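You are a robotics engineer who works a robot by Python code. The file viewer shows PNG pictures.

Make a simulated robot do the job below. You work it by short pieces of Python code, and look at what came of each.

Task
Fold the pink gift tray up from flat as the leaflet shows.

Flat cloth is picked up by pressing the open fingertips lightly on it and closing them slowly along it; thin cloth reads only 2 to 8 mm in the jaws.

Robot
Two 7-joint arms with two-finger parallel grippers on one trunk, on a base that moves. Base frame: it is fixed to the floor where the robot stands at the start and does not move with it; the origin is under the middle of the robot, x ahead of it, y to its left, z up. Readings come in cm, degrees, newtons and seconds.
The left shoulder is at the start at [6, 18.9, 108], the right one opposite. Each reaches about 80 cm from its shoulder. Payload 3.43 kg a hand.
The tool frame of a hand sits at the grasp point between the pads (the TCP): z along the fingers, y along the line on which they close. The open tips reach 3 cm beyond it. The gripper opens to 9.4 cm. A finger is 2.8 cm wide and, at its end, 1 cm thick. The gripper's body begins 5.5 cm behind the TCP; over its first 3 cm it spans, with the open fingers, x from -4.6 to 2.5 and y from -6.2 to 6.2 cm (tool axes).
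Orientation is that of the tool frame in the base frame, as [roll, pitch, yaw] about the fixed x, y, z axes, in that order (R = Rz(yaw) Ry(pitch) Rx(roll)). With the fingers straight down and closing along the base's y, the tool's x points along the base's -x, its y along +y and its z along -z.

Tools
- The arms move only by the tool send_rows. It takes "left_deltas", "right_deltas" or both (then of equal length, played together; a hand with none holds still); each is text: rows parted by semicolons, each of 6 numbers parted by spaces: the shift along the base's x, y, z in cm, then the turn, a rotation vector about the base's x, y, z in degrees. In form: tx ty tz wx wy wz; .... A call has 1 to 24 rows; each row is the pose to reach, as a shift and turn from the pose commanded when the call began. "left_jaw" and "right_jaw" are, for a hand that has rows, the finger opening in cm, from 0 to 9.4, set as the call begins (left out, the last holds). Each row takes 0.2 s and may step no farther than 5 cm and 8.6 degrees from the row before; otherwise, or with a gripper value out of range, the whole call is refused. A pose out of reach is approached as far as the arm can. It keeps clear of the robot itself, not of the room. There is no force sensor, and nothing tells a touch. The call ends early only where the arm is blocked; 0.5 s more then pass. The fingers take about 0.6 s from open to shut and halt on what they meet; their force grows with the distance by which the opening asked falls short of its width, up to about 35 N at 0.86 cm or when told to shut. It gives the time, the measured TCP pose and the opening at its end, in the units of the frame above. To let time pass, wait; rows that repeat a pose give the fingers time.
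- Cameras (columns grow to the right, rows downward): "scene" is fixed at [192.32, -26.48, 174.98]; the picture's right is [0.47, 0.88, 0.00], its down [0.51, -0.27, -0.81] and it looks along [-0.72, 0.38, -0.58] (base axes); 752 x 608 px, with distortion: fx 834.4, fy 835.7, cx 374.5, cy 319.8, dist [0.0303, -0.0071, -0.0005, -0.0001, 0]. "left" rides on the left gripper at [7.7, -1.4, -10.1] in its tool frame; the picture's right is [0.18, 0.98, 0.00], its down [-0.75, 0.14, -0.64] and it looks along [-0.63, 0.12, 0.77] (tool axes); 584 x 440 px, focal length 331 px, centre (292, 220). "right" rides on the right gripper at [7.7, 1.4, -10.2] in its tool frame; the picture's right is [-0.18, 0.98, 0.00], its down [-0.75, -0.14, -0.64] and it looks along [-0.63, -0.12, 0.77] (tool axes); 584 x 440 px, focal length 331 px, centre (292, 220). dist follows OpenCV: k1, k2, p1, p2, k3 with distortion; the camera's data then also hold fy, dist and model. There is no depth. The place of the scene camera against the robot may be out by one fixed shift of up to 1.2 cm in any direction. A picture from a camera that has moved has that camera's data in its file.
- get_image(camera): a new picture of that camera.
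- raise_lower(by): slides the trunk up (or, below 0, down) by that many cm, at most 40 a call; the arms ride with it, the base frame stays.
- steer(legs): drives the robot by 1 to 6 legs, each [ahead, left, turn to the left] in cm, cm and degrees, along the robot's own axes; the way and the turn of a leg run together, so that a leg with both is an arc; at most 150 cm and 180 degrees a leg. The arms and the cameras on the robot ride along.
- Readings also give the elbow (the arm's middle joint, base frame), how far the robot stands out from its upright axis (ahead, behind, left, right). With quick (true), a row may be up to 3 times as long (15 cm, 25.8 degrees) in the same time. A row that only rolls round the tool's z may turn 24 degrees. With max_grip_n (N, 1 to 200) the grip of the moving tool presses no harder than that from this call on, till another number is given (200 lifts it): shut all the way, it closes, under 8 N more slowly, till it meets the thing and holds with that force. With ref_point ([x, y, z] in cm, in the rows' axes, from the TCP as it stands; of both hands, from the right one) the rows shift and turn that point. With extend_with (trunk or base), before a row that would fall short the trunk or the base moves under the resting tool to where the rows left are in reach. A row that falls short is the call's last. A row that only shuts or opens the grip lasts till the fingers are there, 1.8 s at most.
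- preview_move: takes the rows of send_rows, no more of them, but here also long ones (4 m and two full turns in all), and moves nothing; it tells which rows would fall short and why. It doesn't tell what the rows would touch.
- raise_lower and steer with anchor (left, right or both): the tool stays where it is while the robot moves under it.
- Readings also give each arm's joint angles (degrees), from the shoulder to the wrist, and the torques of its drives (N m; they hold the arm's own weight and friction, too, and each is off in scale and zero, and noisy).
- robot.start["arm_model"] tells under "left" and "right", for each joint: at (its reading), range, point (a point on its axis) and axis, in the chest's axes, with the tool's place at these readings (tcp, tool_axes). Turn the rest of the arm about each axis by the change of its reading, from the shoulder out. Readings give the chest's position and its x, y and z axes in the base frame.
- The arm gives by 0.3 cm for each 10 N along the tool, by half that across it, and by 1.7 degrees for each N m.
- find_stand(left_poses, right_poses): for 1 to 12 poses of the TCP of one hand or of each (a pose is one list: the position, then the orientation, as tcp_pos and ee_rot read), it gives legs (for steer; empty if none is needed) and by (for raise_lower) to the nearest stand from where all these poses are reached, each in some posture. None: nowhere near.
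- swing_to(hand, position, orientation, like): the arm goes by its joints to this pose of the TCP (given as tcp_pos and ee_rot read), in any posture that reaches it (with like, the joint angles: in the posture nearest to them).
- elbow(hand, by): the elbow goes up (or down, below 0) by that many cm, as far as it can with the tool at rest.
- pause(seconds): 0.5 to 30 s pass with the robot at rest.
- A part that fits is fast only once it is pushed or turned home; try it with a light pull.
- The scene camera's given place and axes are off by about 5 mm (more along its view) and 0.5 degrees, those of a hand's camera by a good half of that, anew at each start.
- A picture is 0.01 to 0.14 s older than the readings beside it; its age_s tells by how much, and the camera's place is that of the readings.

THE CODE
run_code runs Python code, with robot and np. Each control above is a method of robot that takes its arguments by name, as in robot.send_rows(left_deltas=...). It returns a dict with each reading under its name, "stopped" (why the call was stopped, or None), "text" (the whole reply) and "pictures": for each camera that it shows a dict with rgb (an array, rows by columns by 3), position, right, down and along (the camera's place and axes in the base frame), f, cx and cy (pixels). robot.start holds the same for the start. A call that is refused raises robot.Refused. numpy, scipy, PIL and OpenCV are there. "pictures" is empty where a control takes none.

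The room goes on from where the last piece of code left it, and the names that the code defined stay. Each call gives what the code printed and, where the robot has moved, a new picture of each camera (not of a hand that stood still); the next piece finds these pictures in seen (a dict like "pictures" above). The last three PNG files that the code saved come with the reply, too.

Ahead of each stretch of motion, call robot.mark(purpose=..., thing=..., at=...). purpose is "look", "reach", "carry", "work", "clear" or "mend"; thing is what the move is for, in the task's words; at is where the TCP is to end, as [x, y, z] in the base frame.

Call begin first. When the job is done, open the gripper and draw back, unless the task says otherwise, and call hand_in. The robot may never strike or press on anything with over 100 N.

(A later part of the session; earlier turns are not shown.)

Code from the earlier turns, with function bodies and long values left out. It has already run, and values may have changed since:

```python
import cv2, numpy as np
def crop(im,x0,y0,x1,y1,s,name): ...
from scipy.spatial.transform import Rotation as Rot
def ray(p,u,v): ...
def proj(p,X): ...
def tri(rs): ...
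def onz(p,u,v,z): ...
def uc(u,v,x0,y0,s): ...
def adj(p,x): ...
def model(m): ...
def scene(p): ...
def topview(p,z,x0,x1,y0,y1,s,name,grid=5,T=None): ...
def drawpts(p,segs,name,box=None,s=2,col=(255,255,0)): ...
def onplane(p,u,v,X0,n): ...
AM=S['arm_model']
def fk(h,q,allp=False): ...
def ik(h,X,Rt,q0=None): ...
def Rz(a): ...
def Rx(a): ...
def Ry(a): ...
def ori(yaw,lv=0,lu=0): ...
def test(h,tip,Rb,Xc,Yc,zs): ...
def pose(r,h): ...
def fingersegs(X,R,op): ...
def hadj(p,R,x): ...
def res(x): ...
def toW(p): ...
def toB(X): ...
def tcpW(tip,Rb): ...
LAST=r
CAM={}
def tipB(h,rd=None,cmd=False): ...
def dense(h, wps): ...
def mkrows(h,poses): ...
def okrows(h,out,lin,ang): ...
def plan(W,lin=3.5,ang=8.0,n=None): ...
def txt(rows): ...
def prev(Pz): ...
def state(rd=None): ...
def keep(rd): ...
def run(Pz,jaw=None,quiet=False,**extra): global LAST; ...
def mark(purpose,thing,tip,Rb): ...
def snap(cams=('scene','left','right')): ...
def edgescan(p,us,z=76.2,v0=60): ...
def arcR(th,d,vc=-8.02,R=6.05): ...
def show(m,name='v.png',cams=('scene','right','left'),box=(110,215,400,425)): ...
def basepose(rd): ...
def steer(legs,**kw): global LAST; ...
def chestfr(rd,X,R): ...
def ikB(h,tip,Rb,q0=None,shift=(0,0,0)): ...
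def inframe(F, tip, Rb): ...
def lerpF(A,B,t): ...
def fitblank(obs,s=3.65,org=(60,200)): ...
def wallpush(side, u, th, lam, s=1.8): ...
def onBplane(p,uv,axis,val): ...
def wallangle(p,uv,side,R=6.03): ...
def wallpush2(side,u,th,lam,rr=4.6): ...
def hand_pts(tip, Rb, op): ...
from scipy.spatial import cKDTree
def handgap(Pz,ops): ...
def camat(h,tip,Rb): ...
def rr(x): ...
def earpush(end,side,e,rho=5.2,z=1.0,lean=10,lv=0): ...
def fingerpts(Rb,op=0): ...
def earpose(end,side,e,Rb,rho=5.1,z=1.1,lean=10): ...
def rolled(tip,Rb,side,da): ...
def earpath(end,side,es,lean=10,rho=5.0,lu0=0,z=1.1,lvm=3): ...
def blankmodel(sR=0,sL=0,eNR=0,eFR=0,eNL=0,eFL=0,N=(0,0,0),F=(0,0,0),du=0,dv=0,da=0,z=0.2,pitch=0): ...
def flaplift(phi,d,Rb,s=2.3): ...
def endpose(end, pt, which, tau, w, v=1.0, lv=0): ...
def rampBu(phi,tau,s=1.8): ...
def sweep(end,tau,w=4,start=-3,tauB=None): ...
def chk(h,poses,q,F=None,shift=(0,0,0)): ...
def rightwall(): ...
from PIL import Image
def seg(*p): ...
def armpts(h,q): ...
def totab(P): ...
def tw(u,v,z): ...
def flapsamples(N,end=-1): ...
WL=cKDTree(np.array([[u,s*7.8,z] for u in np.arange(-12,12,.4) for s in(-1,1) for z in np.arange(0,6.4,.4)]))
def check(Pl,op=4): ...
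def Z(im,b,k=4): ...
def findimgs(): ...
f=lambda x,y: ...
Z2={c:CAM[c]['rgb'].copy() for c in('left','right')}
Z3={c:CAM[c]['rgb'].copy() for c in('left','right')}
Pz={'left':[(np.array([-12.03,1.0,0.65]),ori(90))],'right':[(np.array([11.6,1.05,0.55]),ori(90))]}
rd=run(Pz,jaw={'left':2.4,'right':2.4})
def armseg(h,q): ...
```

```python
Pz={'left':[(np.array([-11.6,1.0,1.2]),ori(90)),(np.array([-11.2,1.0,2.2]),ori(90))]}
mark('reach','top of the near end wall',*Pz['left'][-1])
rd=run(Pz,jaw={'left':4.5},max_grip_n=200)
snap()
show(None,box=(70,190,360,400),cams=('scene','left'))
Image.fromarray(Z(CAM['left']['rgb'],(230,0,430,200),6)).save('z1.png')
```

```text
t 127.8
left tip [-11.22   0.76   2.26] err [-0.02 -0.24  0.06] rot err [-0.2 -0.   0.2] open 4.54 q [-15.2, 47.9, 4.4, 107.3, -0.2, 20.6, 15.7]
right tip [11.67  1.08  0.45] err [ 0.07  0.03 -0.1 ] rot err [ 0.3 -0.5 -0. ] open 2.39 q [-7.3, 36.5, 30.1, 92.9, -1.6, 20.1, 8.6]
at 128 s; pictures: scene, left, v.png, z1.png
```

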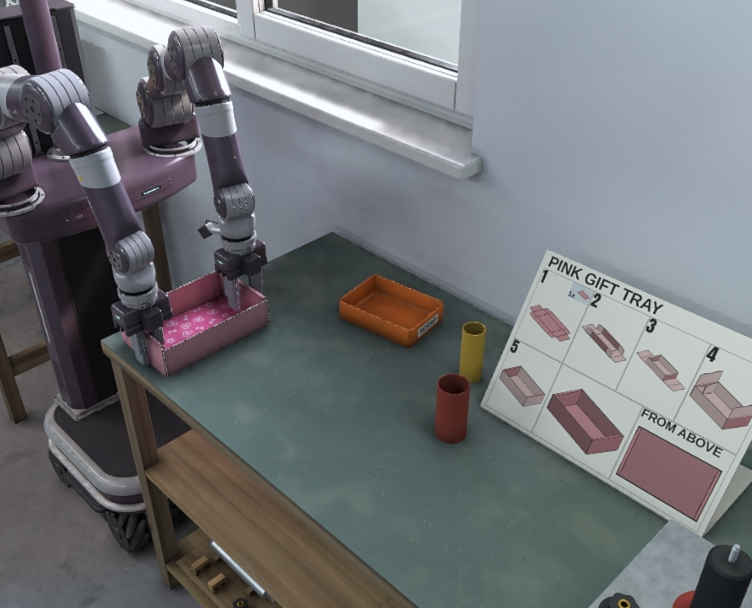

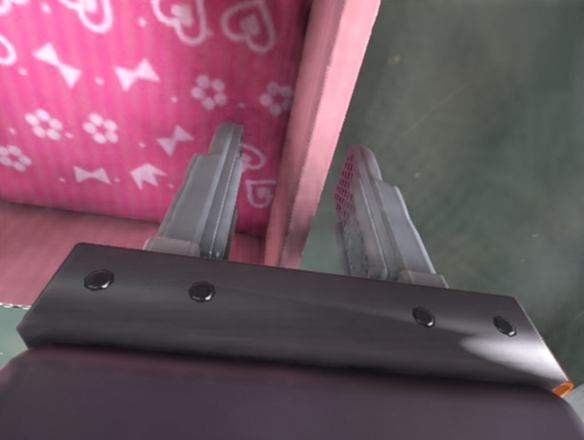

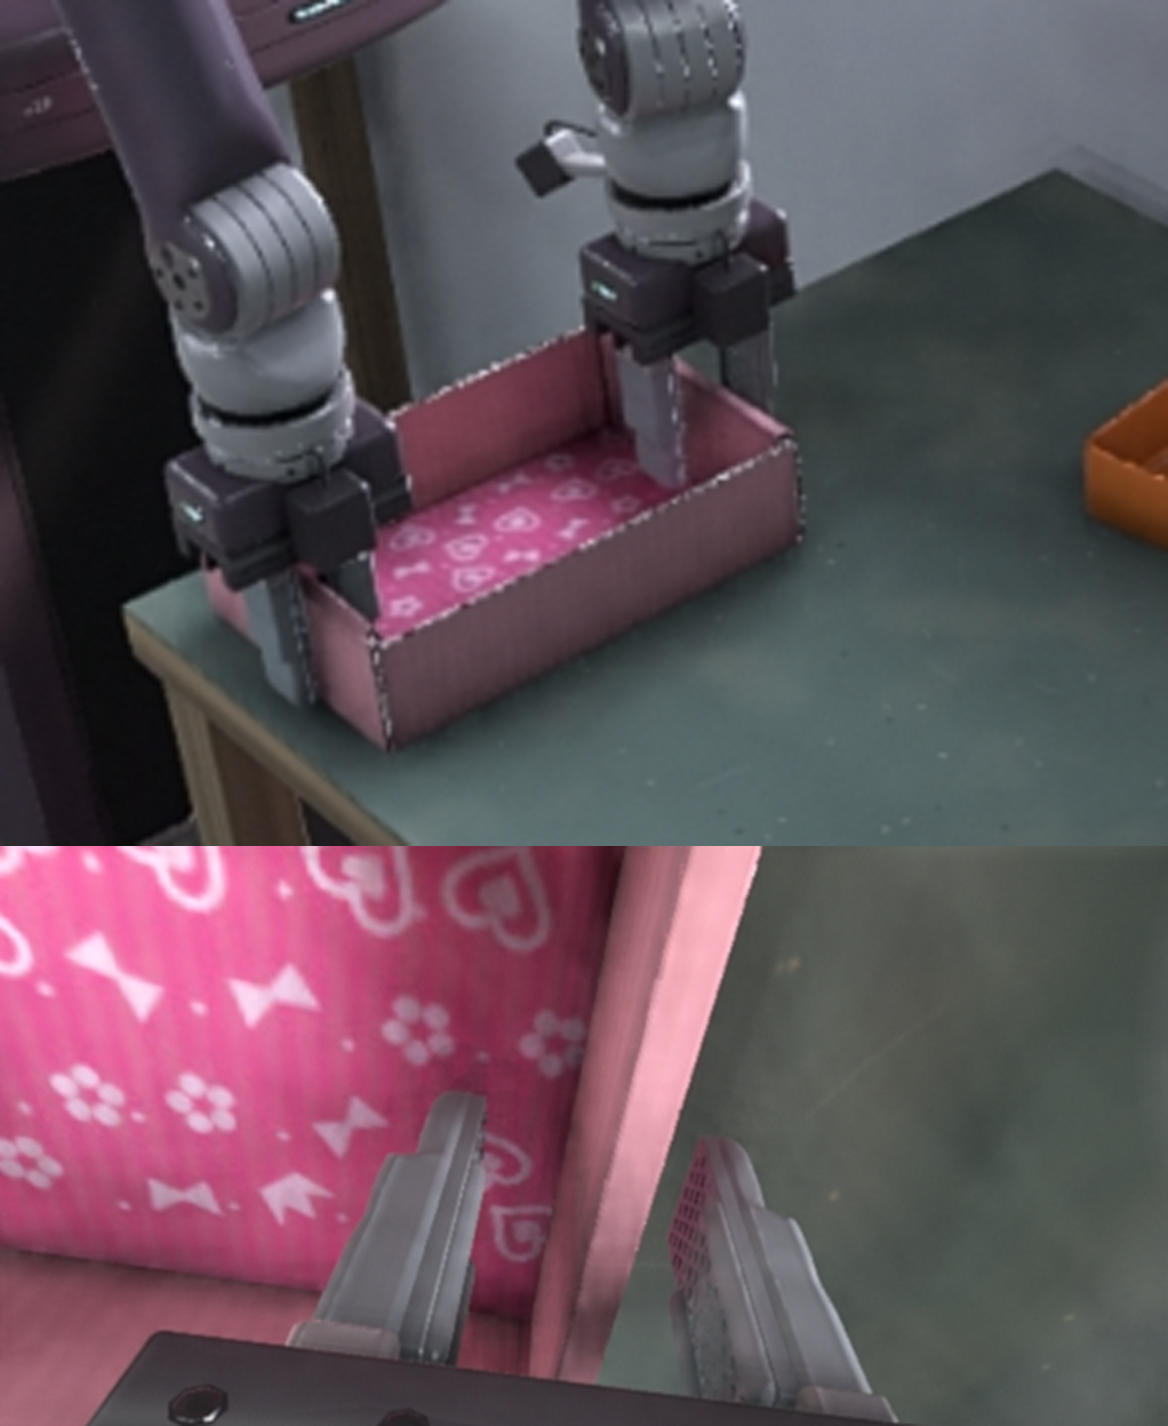

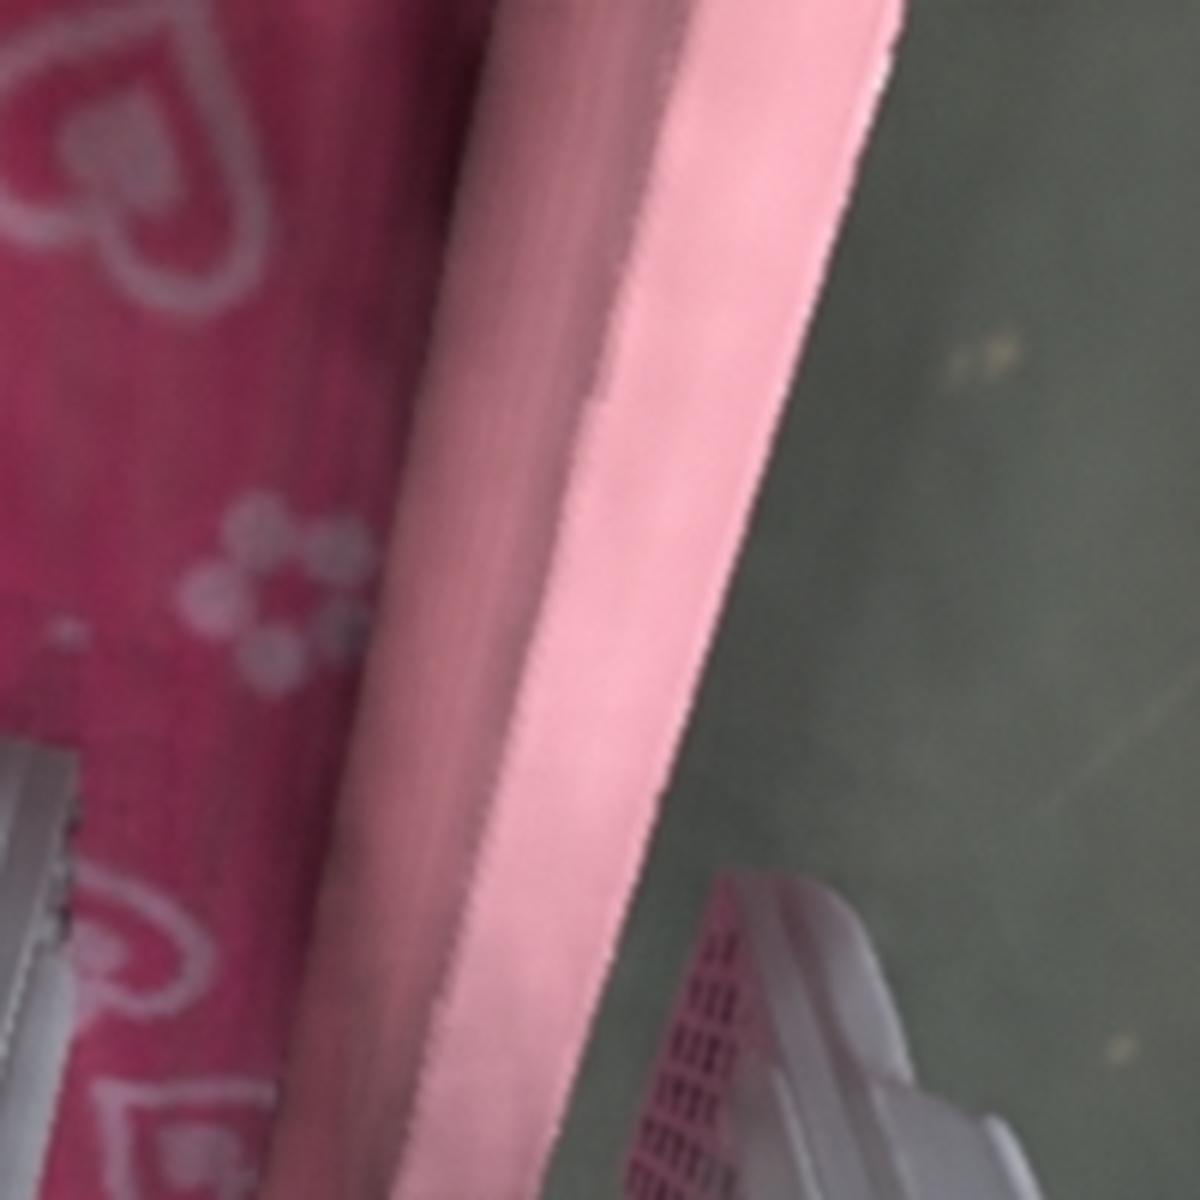

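```python
g=lambda x,y:(230+(x+.5)/6-.5,(y+.5)/6-.5)
for nm,xy,z in(('outer sil',(893,55),6.5),('outer sil',(548,1170),6.5),('band in',(690,10),6.55),('band in',(398,1180),6.55),('foot',(497,10),.45),('foot',(270,1180),.45)):
    print(nm,onBplane(CAM['left'],g(*xy),2,z))
# same measure in the last pinched picture for calibration (pinch centre -12.05)
cq=camat('left',np.array([-12.05,1.07,0.7]),Rot.from_rotvec(np.radians([.5,.1,.1])).as_matrix()@ori(90))
g4=lambda x,y:(230+(x+.5)/4-.5,(y+.5)/4-.5)
for nm,xy,z in(('outer sil',(633,2),6.5),('outer sil',(438,615),6.5),('band in',(458,2),6.55),('band in',(300,635),6.55),('foot',(326,2),.45)):
    print('pinched',nm,onBplane(cq,g4(*xy),2,z))
for nm,xy,z in(('outer sil',(55,2),6.5),('outer sil',(243,635),6.5),('line',(182,2),6.55),('line',(340,635),6.55),('foot',(338,2),.45)):
    cq=camat('right',np.array([11.59,1.14,0.46]),Rot.from_rotvec(np.radians([.7,-.3,0])).as_matrix()@ori(90))
    print('right pinched',nm,onBplane(cq,(190+(xy[0]+.5)/4-.5,(xy[1]+.5)/4-.5),2,z))
```

```text
outer sil [-11.97  -5.78   6.5 ]
outer sil [-11.96  -0.56   6.5 ]
band in [-11.17  -5.77   6.55]
band in [-11.16  -0.38   6.55]
foot [-10.91  -5.06   0.45]
foot [-10.94   4.1    0.45]
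pinched outer sil [-12.52  -5.83   6.5 ]
pinched outer sil [-12.52  -2.67   6.5 ]
pinched band in [-11.73  -5.69   6.55]
pinched band in [-11.73  -2.4    6.55]
pinched foot [-11.58  -4.93   0.45]
right pinched outer sil [11.87 -6.32  6.5 ]
right pinched outer sil [11.89 -3.08  6.5 ]
right pinched line [11.31 -6.22  6.55]
right pinched line [11.31 -3.    6.55]
right pinched foot [11.06 -5.41  0.45]
at 128 s; pictures: none, as the robot has not moved
```

```python
W=[(np.array([-10.9,1.0,4.8]),ori(90,0,3)),endpose(-1,(0.5,7.2),'Pl',-7,4.5,v=0.6),endpose(-1,(-0.5,7.7),'Pl',-10,4.5,v=0.3),endpose(-1,(-1.11,7.25),'Pl',-10,4.5,v=0.2)]
Pz=plan({'left':W},n=6)
mark('reach','top of the near end wall',*W[-1])
rd=run(Pz)
snap();Y0=CAM['left']['rgb'].copy()
def padz(h,end,w,rd=None):
    t,R=tipB(h,rd);y=R[:,1]*np.sign(R[0,1])*end;return t+y*w/2
print('pad corner',padz('left',-1,4.5))
if not rd['stopped']:
    Pz={'left':[endpose(-1,(-1.11,z),'Pl',-10,4.5,v=0.2) for z in(6.75,6.4)]}
    mark('work','near inner wall: press its top down',*Pz['left'][-1])
    rd=run(Pz);print('pad corner',padz('left',-1,4.5),rd['left_joint torques'])
snap()
show(None,box=(70,190,360,400),cams=('scene','left'))
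Image.fromarray(np.hstack([Z(Y0,(280,0,450,280),4),Z(CAM['left']['rgb'],(280,0,450,280),4)])).save('z1.png')
```

```text
t 129.5
left tip [-8.75  0.21  6.78] err [-0.03  0.01 -0.08] rot err [ 0.  -0.   0.2] open 4.54 q [-24.5, 43.8, 2.3, 105.9, -16.9, 33.3, 39.4]
right tip [11.72  0.99  0.53] err [ 0.12 -0.06 -0.02] rot err [ 0.3 -0.5 -0.1] open 2.39 q [-7.2, 36.6, 30.1, 92.8, -1.5, 20.2, 8.5]
pad corner [-10.97   0.2    7.17]
t 130.1
left tip [-8.54  0.25  6.16] err [0.19 0.05 0.15] rot err [0.1 0.1 0.2] open 4.54 q [-24.7, 44.8, 2.7, 105.2, -17.4, 32.7, 40.2]
right tip [11.72  0.96  0.55] err [ 0.12 -0.09  0.  ] rot err [ 0.3 -0.5 -0.1] open 2.39 q [-7.2, 36.6, 30.1, 92.8, -1.5, 20.1, 8.5]
pad corner [-10.75   0.24   6.55] [-0.83, -11.17, -6.63, -2.28, 0.11, -0.11, 0.04]
at 130 s; pictures: scene, left, v.png, z1.png
```

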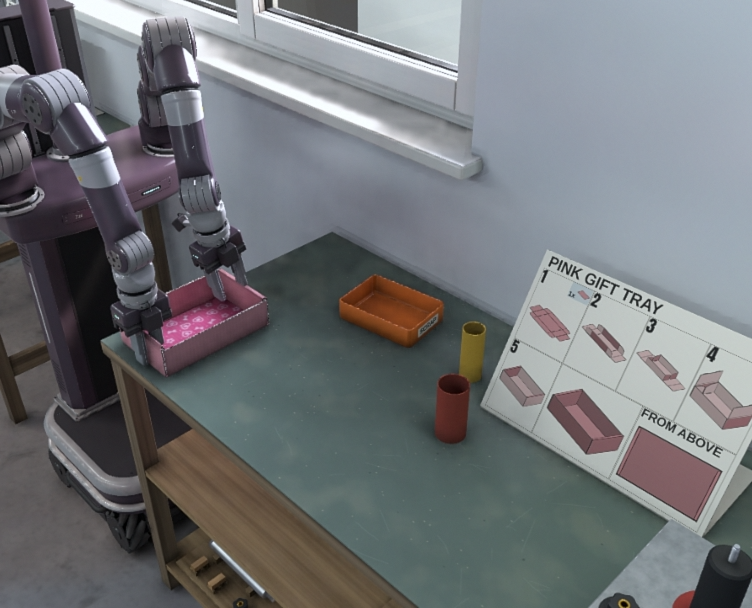

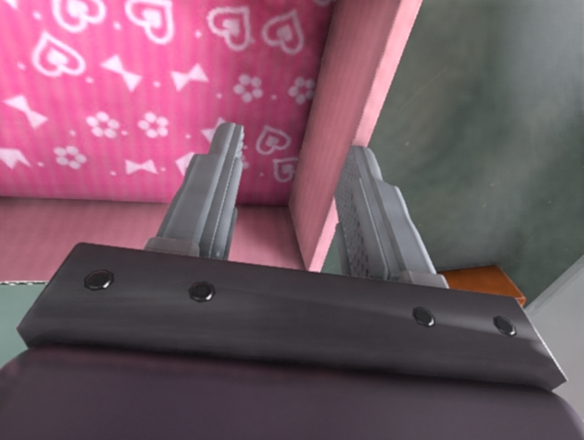

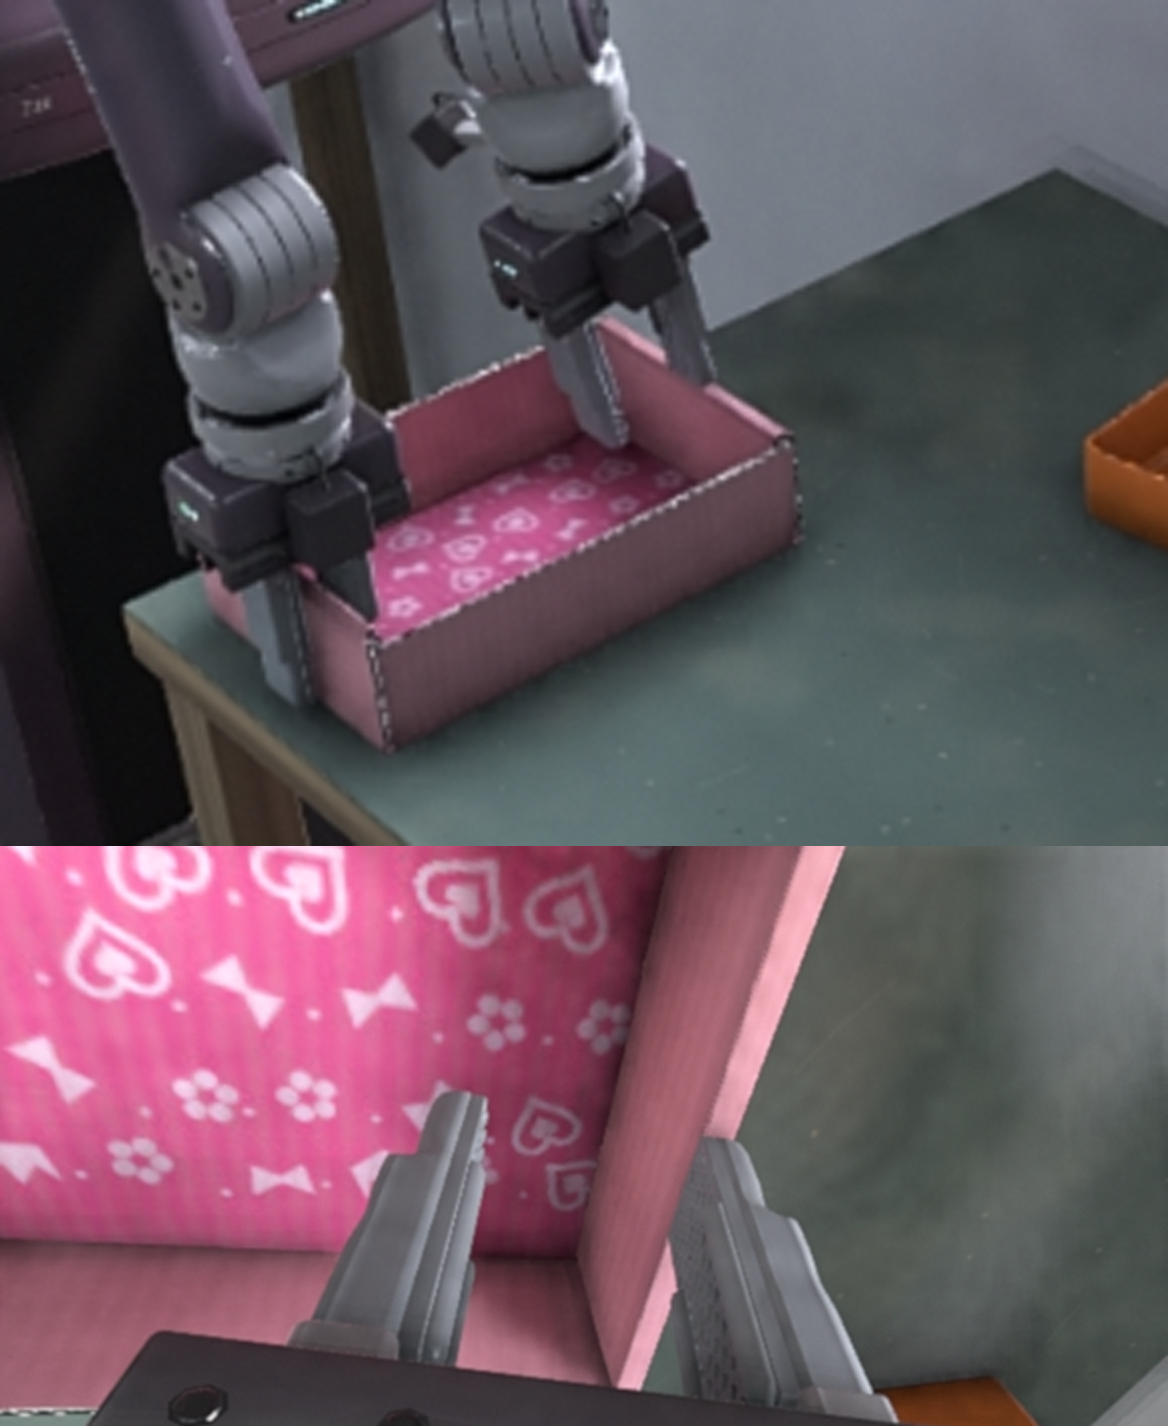

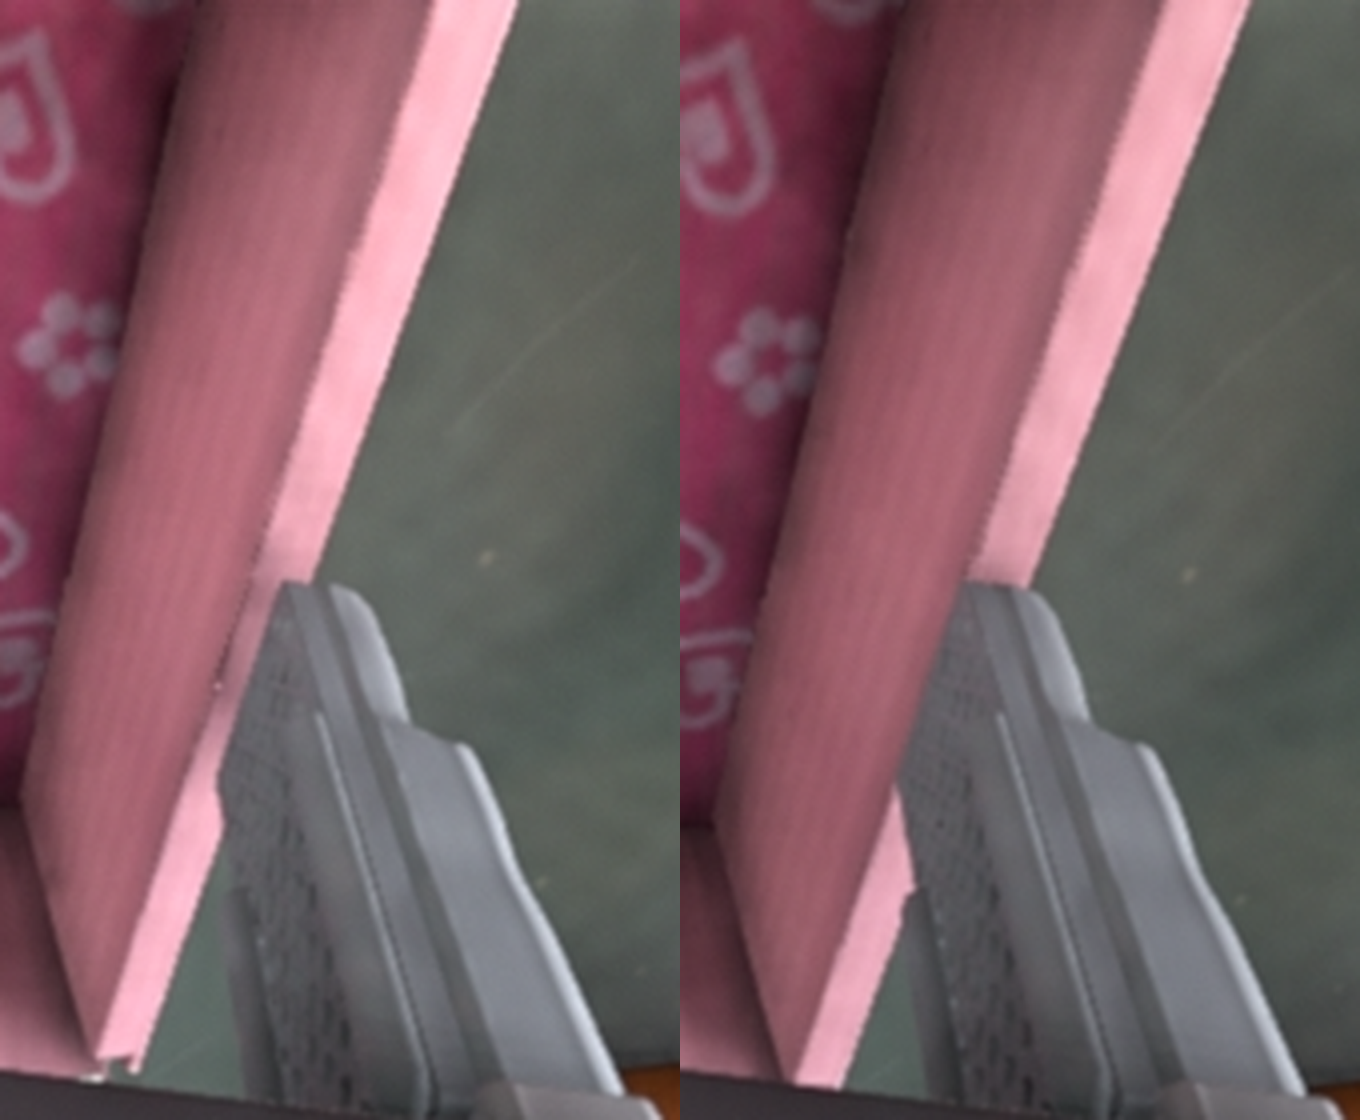

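```python
Pz={'left':[endpose(-1,(-1.11,z),'Pl',-10,4.5,v=0.2) for z in(6.05,5.75)]}
mark('work','near inner wall: press its top down',*Pz['left'][-1])
rd=run(Pz);print('pad corner',padz('left',-1,4.5),rd['left_joint torques'])
snap()
show(blankmodel(87,87,90,90,90,90,N=(90,90,90),F=(90,90,83),du=0.45),box=(70,190,360,400),cams=('scene','left','right'))
for nmR,PR in(('a',(np.array([12.2,0.0,1.5]),ori(90,-27))),('b',(np.array([12.2,-1.5,1.45]),ori(90,-25))),('c',(np.array([12.2,-3,1.35]),ori(90,-20)))):
    qR,eR=ikB('right',*PR);hR=hand_pts(*PR,1.3)
    print(nmR,np.round(qR),round(eR,2),'walls',WL.query(hR)[0].min().round(1),'low body',hR[np.abs(hR[:,0]-12.2)>2.6][:,2].min().round(1))
    for v,yaw,lv,lu in((4.6,0,0,-15),(4.6,0,6,-15),(4.6,0,10,-15),(5.3,0,8,-15)):
        PL=(np.array([11.9,v,6.6]),ori(yaw,lv,lu))
        qL,eL=ikB('left',*PL,[-30,50,0,90,0,30,-50]);hL=hand_pts(*PL,0.5)
        print('   ',(v,yaw,lv,lu),np.round(qL),round(eL,2),'gap',cKDTree(hR).query(hL)[0].min().round(1),'arms',cKDTree(armseg('right',qR)).query(armseg('left',qL))[0].min().round(1))
```

```text
t 130.8
left tip [-8.56  0.11  6.08] err [ 0.16 -0.09  0.72] rot err [0.1 0.7 0. ] open 4.58 q [-24.9, 45.2, 2.7, 104.7, -18.0, 33.1, 40.8]
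right tip [11.74  0.95  0.52] err [ 0.14 -0.1  -0.03] rot err [ 0.5 -0.7 -0.2] open 2.38 q [-7.2, 36.8, 30.1, 92.7, -1.6, 20.1, 8.6]
pad corner [-10.77   0.11   6.5 ] [-0.45, -6.99, -3.54, -1.16, 0.35, -0.52, 0.05]
a [ -9.  24.  45. 109.   9. -25.  -1.] 0.0 walls 2.6 low body 7.9
    (4.6, 0, 0, -15) [-33.  58.  -1.  79.  21.  37. -73.] 0.0 gap 1.0 arms 14.0
    (4.6, 0, 6, -15) [-32.  63.  -3.  73.  22.  47. -73.] 0.0 gap 2.0 arms 15.1
    (4.6, 0, 10, -15) [-31.  66.  -5.  68.  23.  53. -72.] 0.0 gap 2.7 arms 15.7
    (5.3, 0, 8, -15) [-31.  66.  -5.  69.  22.  51. -72.] 0.0 gap 3.0 arms 15.7
b [ -9.  23.  45. 111.   9. -24.  -0.] 0.0 walls 2.1 low body 8.1
    (4.6, 0, 0, -15) [-33.  58.  -1.  79.  21.  37. -73.] 0.0 gap 2.0 arms 14.3
    (4.6, 0, 6, -15) [-32.  63.  -3.  73.  22.  47. -73.] 0.0 gap 3.0 arms 15.3
    (4.6, 0, 10, -15) [-31.  66.  -5.  68.  23.  53. -72.] 0.0 gap 3.7 arms 15.9
    (5.3, 0, 8, -15) [-31.  66.  -5.  69.  22.  51. -72.] 0.0 gap 3.9 arms 15.9
c [ -9.  23.  43. 112.  10. -18.  -1.] 0.0 walls 1.5 low body 8.5
    (4.6, 0, 0, -15) [-33.  58.  -1.  79.  21.  37. -73.] 0.0 gap 2.4 arms 14.2
    (4.6, 0, 6, -15) [-32.  63.  -3.  73.  22.  47. -73.] 0.0 gap 3.3 arms 15.3
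    (4.6, 0, 10, -15) [-31.  66.  -5.  68.  23.  53. -72.] 0.0 gap 4.0 arms 15.9
    (5.3, 0, 8, -15) [-31.  66.  -5.  69.  22.  51. -72.] 0.0 gap 4.3 arms 15.8
at 131 s; pictures: scene
```

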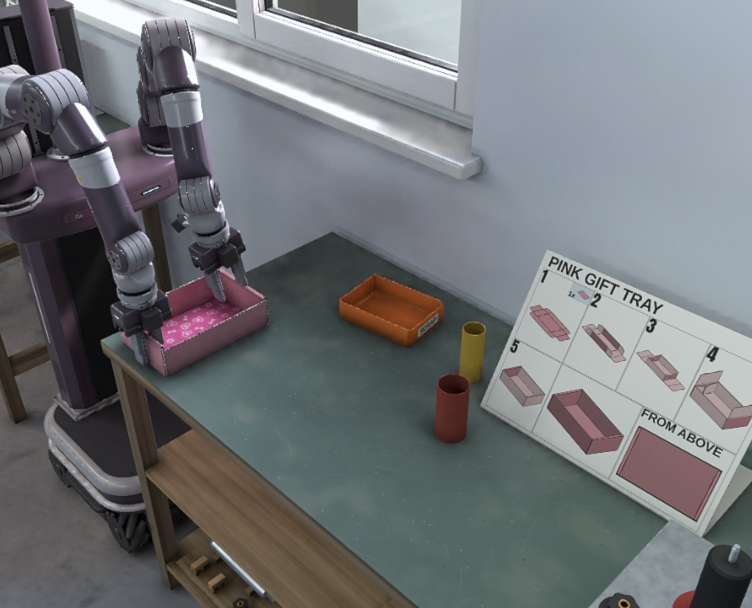

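```python
def rtilt(th,u): 
    t=np.radians(th);return np.array([u,-0.45+1.4*np.cos(t),0.55+1.4*np.sin(t)]),ori(90,-th)
Pz={'right':[rtilt(th,u) for th,u in((6,11.7),(13.5,11.8),(21,12.0),(28,12.2))]}
prev(Pz)
mark('work','far inner wall: press it out against the ears',*Pz['right'][-1])
rd=run(Pz)
if not rd['stopped']: rd=run({'right':[Pz['right'][-1]]},jaw={'right':0},max_grip_n=200)
print({k:v for k,v in rd.items() if 'torq' in k})
snap()
show(blankmodel(87,87,90,90,90,90,N=(90,90,90),F=(90,90,90),du=0.45),box=(70,190,360,400),cams=('scene','right','left'))
```

```text
4 rows; right hand would fall short: row 4 (row 4: joint 3 at its end (1 is at the shoulder); short by 0.2 cm and 3.0 degrees; another posture of the arm reaches the last pose; with extend_with the robot looks for a place from which the rows are in reach)
t 132.2
left tip [-8.56  0.09  6.06] err [ 0.17 -0.11  0.7 ] rot err [ 0.1  0.8 -0.1] open 4.58 q [-24.9, 46.2, -0.1, 106.3, -18.0, 33.4, 40.6]
right tip [12.04  0.97  1.12] err [-0.16  0.18 -0.08] rot err [-2.9   0.09 -0.16] open 2.38 q [-8.4, -10.1, 96.5, 67.5, -70.7, 3.7, 78.1]
t 133.2
left tip [-8.54  0.1   6.06] err [ 0.19 -0.1   0.7 ] rot err [ 0.1  0.8 -0.1] open 4.54 q [-24.9, 46.2, -0.1, 106.3, -17.9, 33.4, 40.6]
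right tip [12.11  0.98  1.12] err [-0.09  0.2  -0.09] rot err [-3.1  -0.36 -0.28] open 1.25 q [-8.6, -10.0, 96.5, 67.4, -70.5, 4.2, 78.0]
{'left_joint torques': [0.38, -8.12, -3.21, -0.65, 0.33, -0.39, 0.05], 'right_joint torques': [-0.02, -7.45, -10.06, -3.53, 0.15, -0.13, 0.02]}
at 133 s; pictures: scene, right
```

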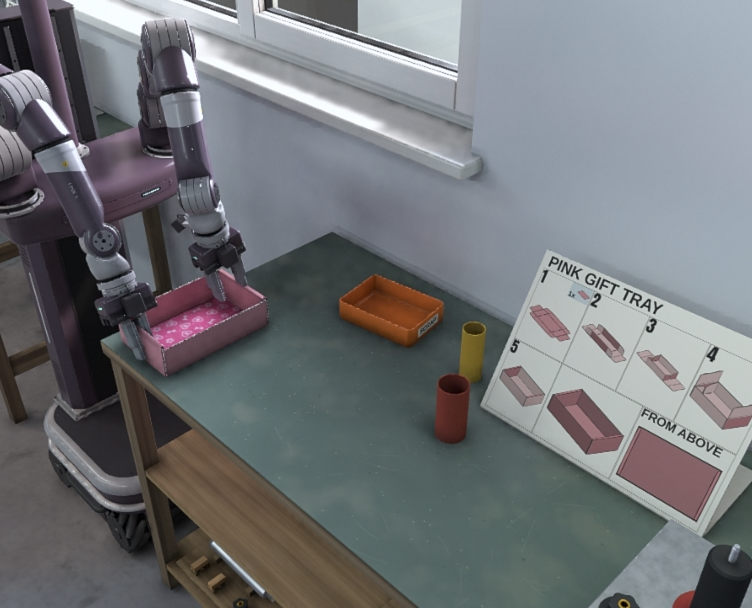

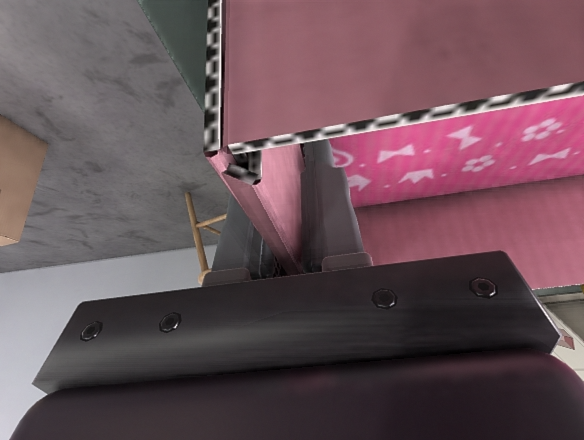

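```python
print(rd['text'])
Image.fromarray(Z(CAM['right']['rgb'],(190,110,320,240),8)).save('z1.png')
show(blankmodel(87,87,90,90,90,90,N=(90,90,90),F=(90,90,90),du=0.45),name='z2.png',box=(70,190,360,400),cams=('scene','right'))
```

```text
time: 133.2
left_tcp_pos: [54.26, 12.08, 85.01]
left_ee_rot: [169.2, 0.1, -163.6]
left_opening: 4.54
left_joint angles: [-24.9, 46.2, -0.1, 106.3, -17.9, 33.4, 40.6]
left_joint torques: [0.38, -8.12, -3.21, -0.65, 0.33, -0.39, 0.05]
left_elbow: [39.88, 11.1, 127.8]
right_tcp_pos: [59.6, -7.26, 79.84]
right_ee_rot: [-179.6, 24.9, -163.6]
right_opening: 1.25
right_joint angles: [-8.6, -10.0, 96.5, 67.4, -70.5, 4.2, 78.0]
right_joint torques: [-0.02, -7.45, -10.06, -3.53, 0.15, -0.13, 0.02]
right_elbow: [37.32, -15.87, 121.13]
right joints allow a turn about the tool's z of: [100.0, -340.0]
trunk travel left (down, up): [-65.3, 33.7]
robot x, y, heading: [14.54, -5.32, 16.3]
stands out: [48.7, 26.1, 27.5, 26.4]
chest position: [14.44, -5.1, 107.96]
chest axes: [[0.9603, 0.2791, -0.0005], [-0.2791, 0.9603, 0.0008], [0.0007, -0.0006, 1.0]]
at 133 s; pictures: z1.png, z2.png
```

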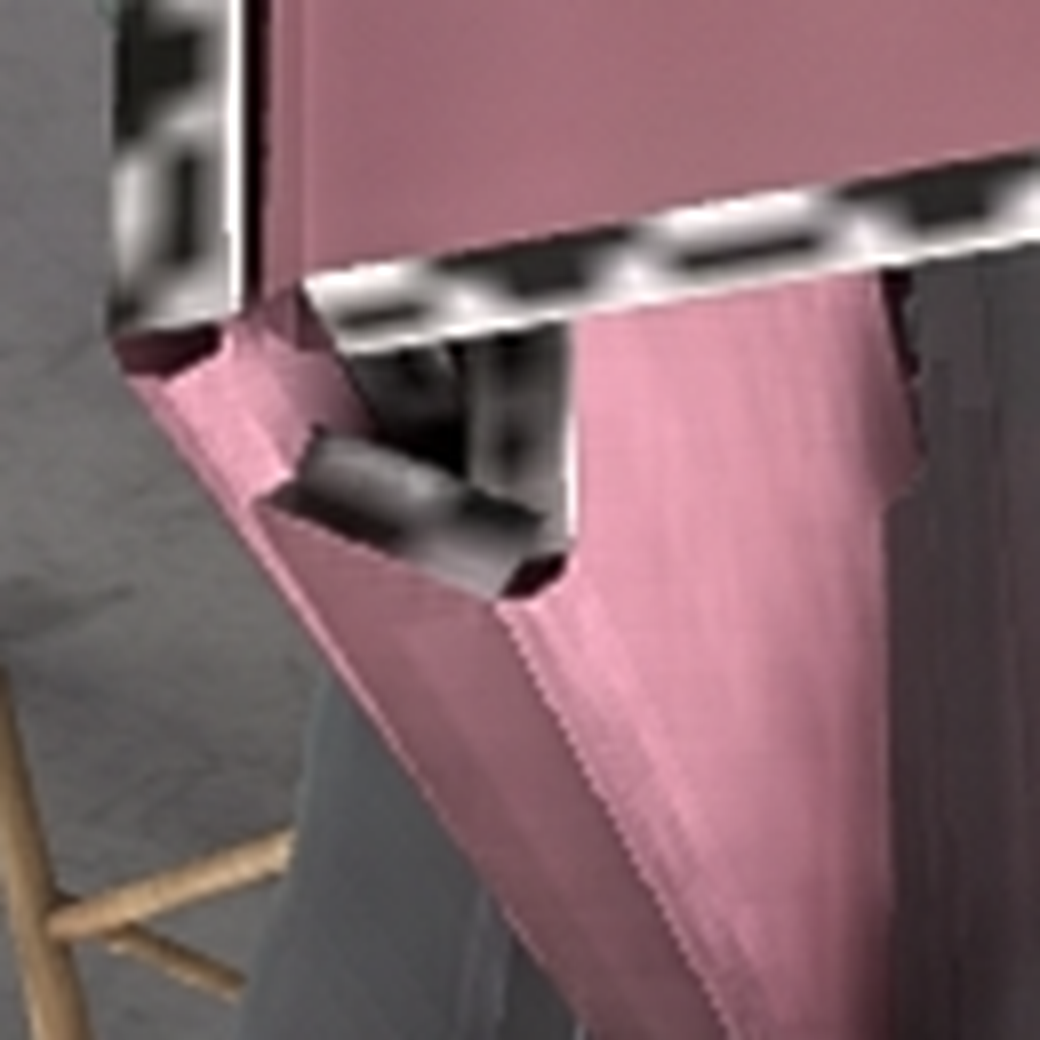

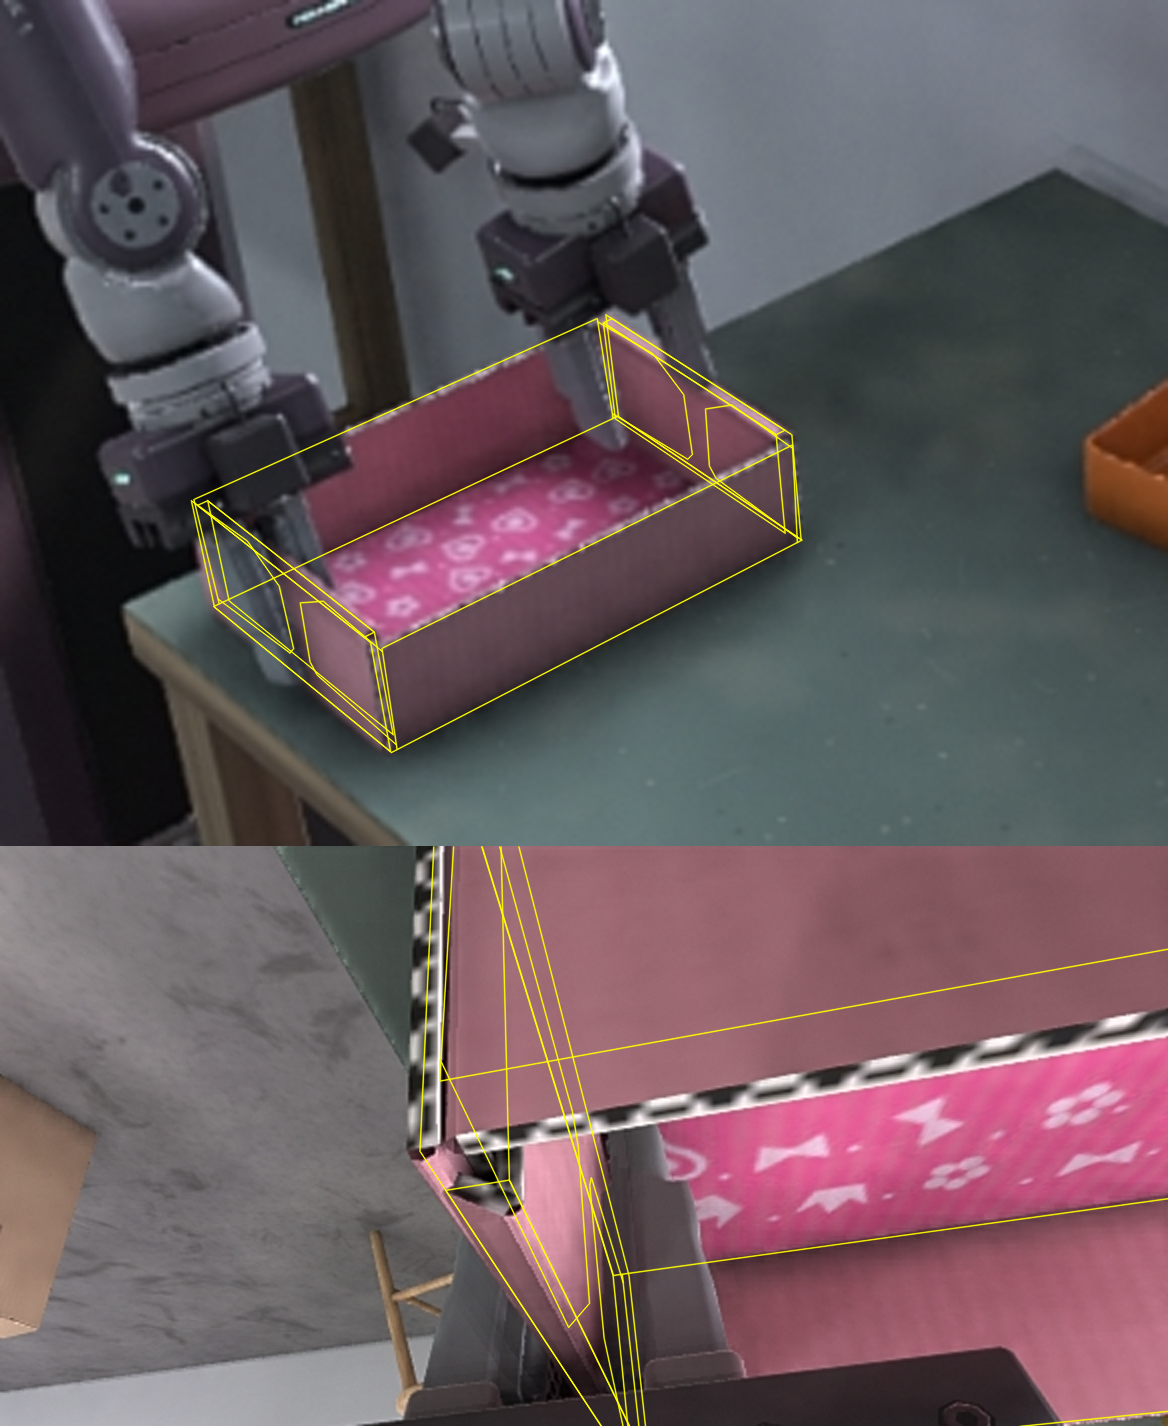

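```python
PF=lambda z,v=5.2:(np.array([11.85,v,z]),ori(0,9,-15))
W=[(np.array([-8.5,0.3,7.6]),ori(88,0,9)),(np.array([-6.5,1.5,9.2]),ori(72,1,6)),(np.array([-1,4.2,10.0]),ori(40,4,-2)),(np.array([5.5,6.0,9.8]),ori(12,8,-11)),(np.array([10.3,5.6,8.9]),ori(0,9,-15)),PF(7.6)]
PzL=plan({'left':W},lin=3.5,ang=8.2)
print(handgap(PzL,{'left':1.0,'right':1.25}))
print(handgap({'left':[PF(7.0),PF(6.5)]},{'left':0.5,'right':1.25}))
q=LAST['left_joint angles'];aR=cKDTree(armseg('right',LAST['right_joint angles']))
for p,R in PzL['left']:
    q,e=ikB('left',p,R,q);print(np.round(p,1),np.round(q),round(e,2),'arms',aR.query(armseg('left',q))[0].min().round(1),'low',hand_pts(p,R,2)[:,2].min().round(1))
prev({'left':PzL['left']+[PF(7.0),PF(6.3),PF(5.8)]})
```

```text
[8.8 8.9 8.6 8.2 7.9 7.5 7.1 6.5 6.2 5.8 5.3 4.3 3.1 2.6 2.1]
[2.  1.9]
[-8.6  0.3  7.4] [-24.  44.  -1. 107. -15.  34.  35.] 0.0 arms 20.8 low 7.0
[-8.1  0.5  8.3] [-24.  44.  -2. 107. -13.  35.  28.] 0.0 arms 21.3 low 8.0
[-7.3  1.   8.9] [-24.  44.  -2. 105. -10.  37.  20.] 0.0 arms 21.6 low 8.6
[-6.3  1.6  9.3] [-24.  45.  -3. 103.  -7.  39.  11.] 0.0 arms 21.8 low 9.0
[-5.2  2.2  9.5] [-24.  46.  -4. 101.  -4.  40.   1.] 0.0 arms 22.1 low 9.4
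[-3.9  2.9  9.8] [-24.  47.  -5.  99.  -1.  41.  -9.] 0.0 arms 22.5 low 9.7
[-2.5  3.6  9.9] [-24.  49.  -6.  95.   2.  44. -19.] 0.0 arms 22.8 low 9.8
[-1.   4.2 10. ] [-25.  51.  -7.  92.   5.  46. -28.] 0.0 arms 23.1 low 9.8
[ 0.5  4.8 10. ] [-25.  53.  -7.  89.   8.  48. -38.] 0.0 arms 23.4 low 9.7
[2.1 5.4 9.9] [-25.  56.  -8.  85.  12.  50. -47.] 0.0 arms 23.6 low 9.6
[3.9 5.9 9.9] [-25.  58.  -9.  81.  15.  52. -56.] 0.0 arms 23.5 low 9.4
[5.9 6.  9.8] [-26.  61.  -9.  78.  17.  54. -62.] 0.0 arms 22.9 low 9.2
[8.4 5.8 9.4] [-28.  63. -10.  75.  20.  54. -68.] 0.0 arms 21.7 low 8.8
[10.5  5.6  8.8] [-29.  65. -10.  72.  22.  55. -72.] 0.0 arms 20.6 low 8.2
[11.8  5.2  7.6] [-31.  67. -10.  71.  22.  54. -71.] 0.0 arms 19.3 low 6.9
18 rows; every row is in reach
at 133 s; pictures: scene
```

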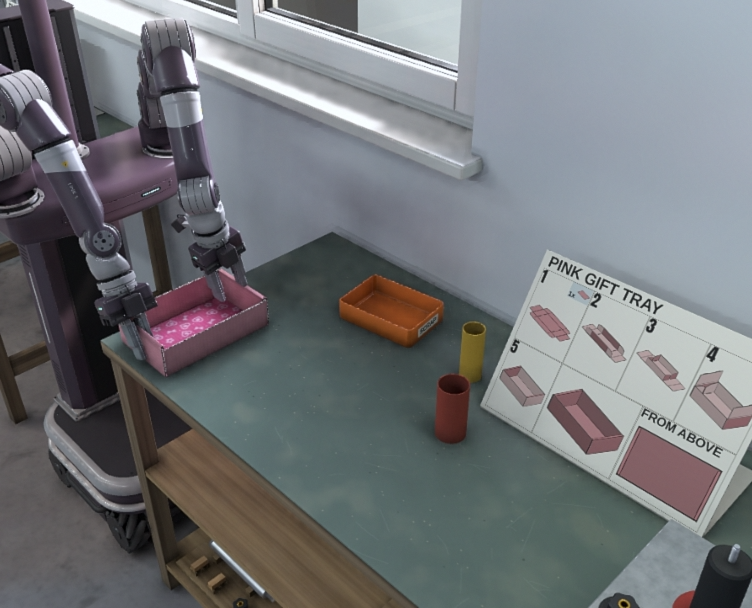

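```python
PF=lambda z,v=5.45:(np.array([11.85,v,z]),ori(0,7,-15))
W=[(np.array([-8.5,0.3,7.6]),ori(88,0,9)),(np.array([-6.5,1.5,9.2]),ori(72,1,6)),(np.array([-1,4.0,10.0]),ori(40,3,-2)),(np.array([5.5,5.8,9.8]),ori(12,6,-11)),(np.array([10.3,5.7,8.9]),ori(0,7,-15)),PF(7.65)]
PzL=plan({'left':W},lin=3.5,ang=8.2)
print(handgap(PzL,{'left':1.0,'right':1.25}))
mark('reach','top of the far end wall',*W[-1])
rd=run(PzL,jaw={'left':0},max_grip_n=4)
print({k:v for k,v in rd.items() if 'torq' in k})
snap();Y1=CAM['right']['rgb'].copy();Y1l=CAM['left']['rgb'].copy()
show(None,box=(70,190,360,400),cams=('scene','left','right'))
```

```text
[8.8 8.9 8.6 8.2 7.8 7.4 6.9 6.3 5.9 5.6 5.2 4.2 3.  2.6 2.2]
t 136.9
left tip [12.14  5.36  7.66] err [ 0.29 -0.09  0.01] rot err [ 0.04  0.09 -0.06] open 0.09 q [-31.3, 64.0, -6.8, 71.9, 21.4, 50.6, -71.2]
right tip [12.23  0.82  1.08] err [ 0.03  0.03 -0.13] rot err [-3.    0.09 -0.06] open 1.25 q [-8.4, -10.1, 96.5, 67.6, -71.3, 3.7, 78.7]
{'left_joint torques': [0.1, -17.97, -10.04, -4.37, 0.39, -0.04, -0.03], 'right_joint torques': [-0.07, -7.52, -9.48, -3.77, 0.0, -0.12, 0.01]}
at 137 s; pictures: scene, left
```

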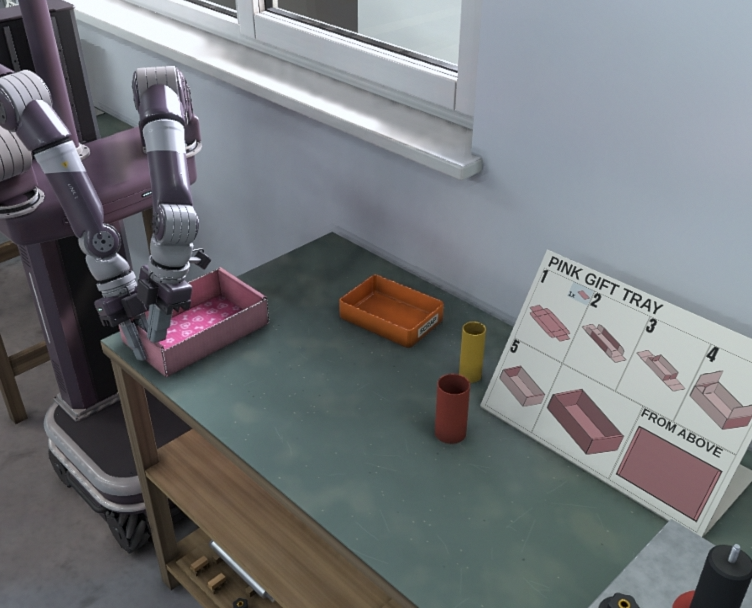

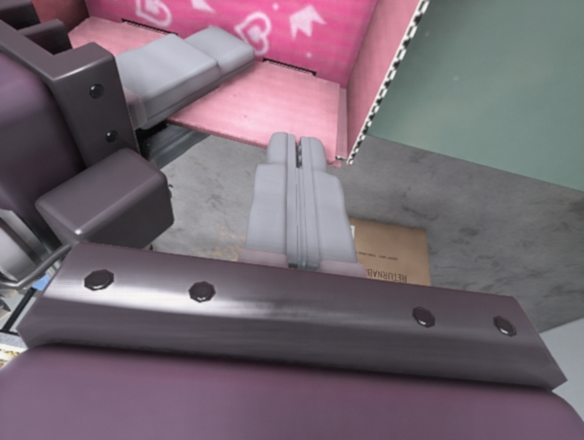

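```python
rd=run({'right':[tipB('right',cmd=True)]},jaw={'right':0},max_grip_n=10,quiet=True)
snap();Y2=CAM['right']['rgb'].copy();Y2l=CAM['left']['rgb'].copy()
Pz={'left':[PF(z) for z in(7.2,6.75,6.35,6.0)]}
mark('work','far inner wall: press its top down',*Pz['left'][-1])
rd=run(Pz,jaw={'left':0},max_grip_n=200)
print({k:v for k,v in rd.items() if 'torq' in k})
snap();Y3=CAM['right']['rgb'].copy();Y3l=CAM['left']['rgb'].copy()
Image.fromarray(np.hstack([Z(y,(190,120,290,220),5) for y in(Y1,Y2,Y3)])).save('z1.png')
Image.fromarray(np.vstack([Z(y,(100,0,380,110),5) for y in(Y2l,Y3l)])).save('z2.png')
```

```text
t 138.5
left tip [12.03  5.34  6.9 ] err [ 0.18 -0.11  0.9 ] rot err [ 0.25 -0.41 -0.21] open 0.02 q [-31.1, 64.9, -6.4, 71.4, 22.0, 49.7, -72.1]
right tip [12.23  0.79  0.91] err [ 0.03  0.   -0.29] rot err [-3.3  -0.08 -0.24] open 1.31 q [-8.3, -8.8, 95.5, 67.6, -71.1, 3.7, 78.5]
{'left_joint torques': [1.39, -7.64, -3.68, -1.85, -0.65, -1.24, -0.01], 'right_joint torques': [-0.42, -8.15, -9.4, -3.44, 0.02, -0.41, -0.07]}
at 139 s; pictures: scene, left, z1.png, z2.png
```

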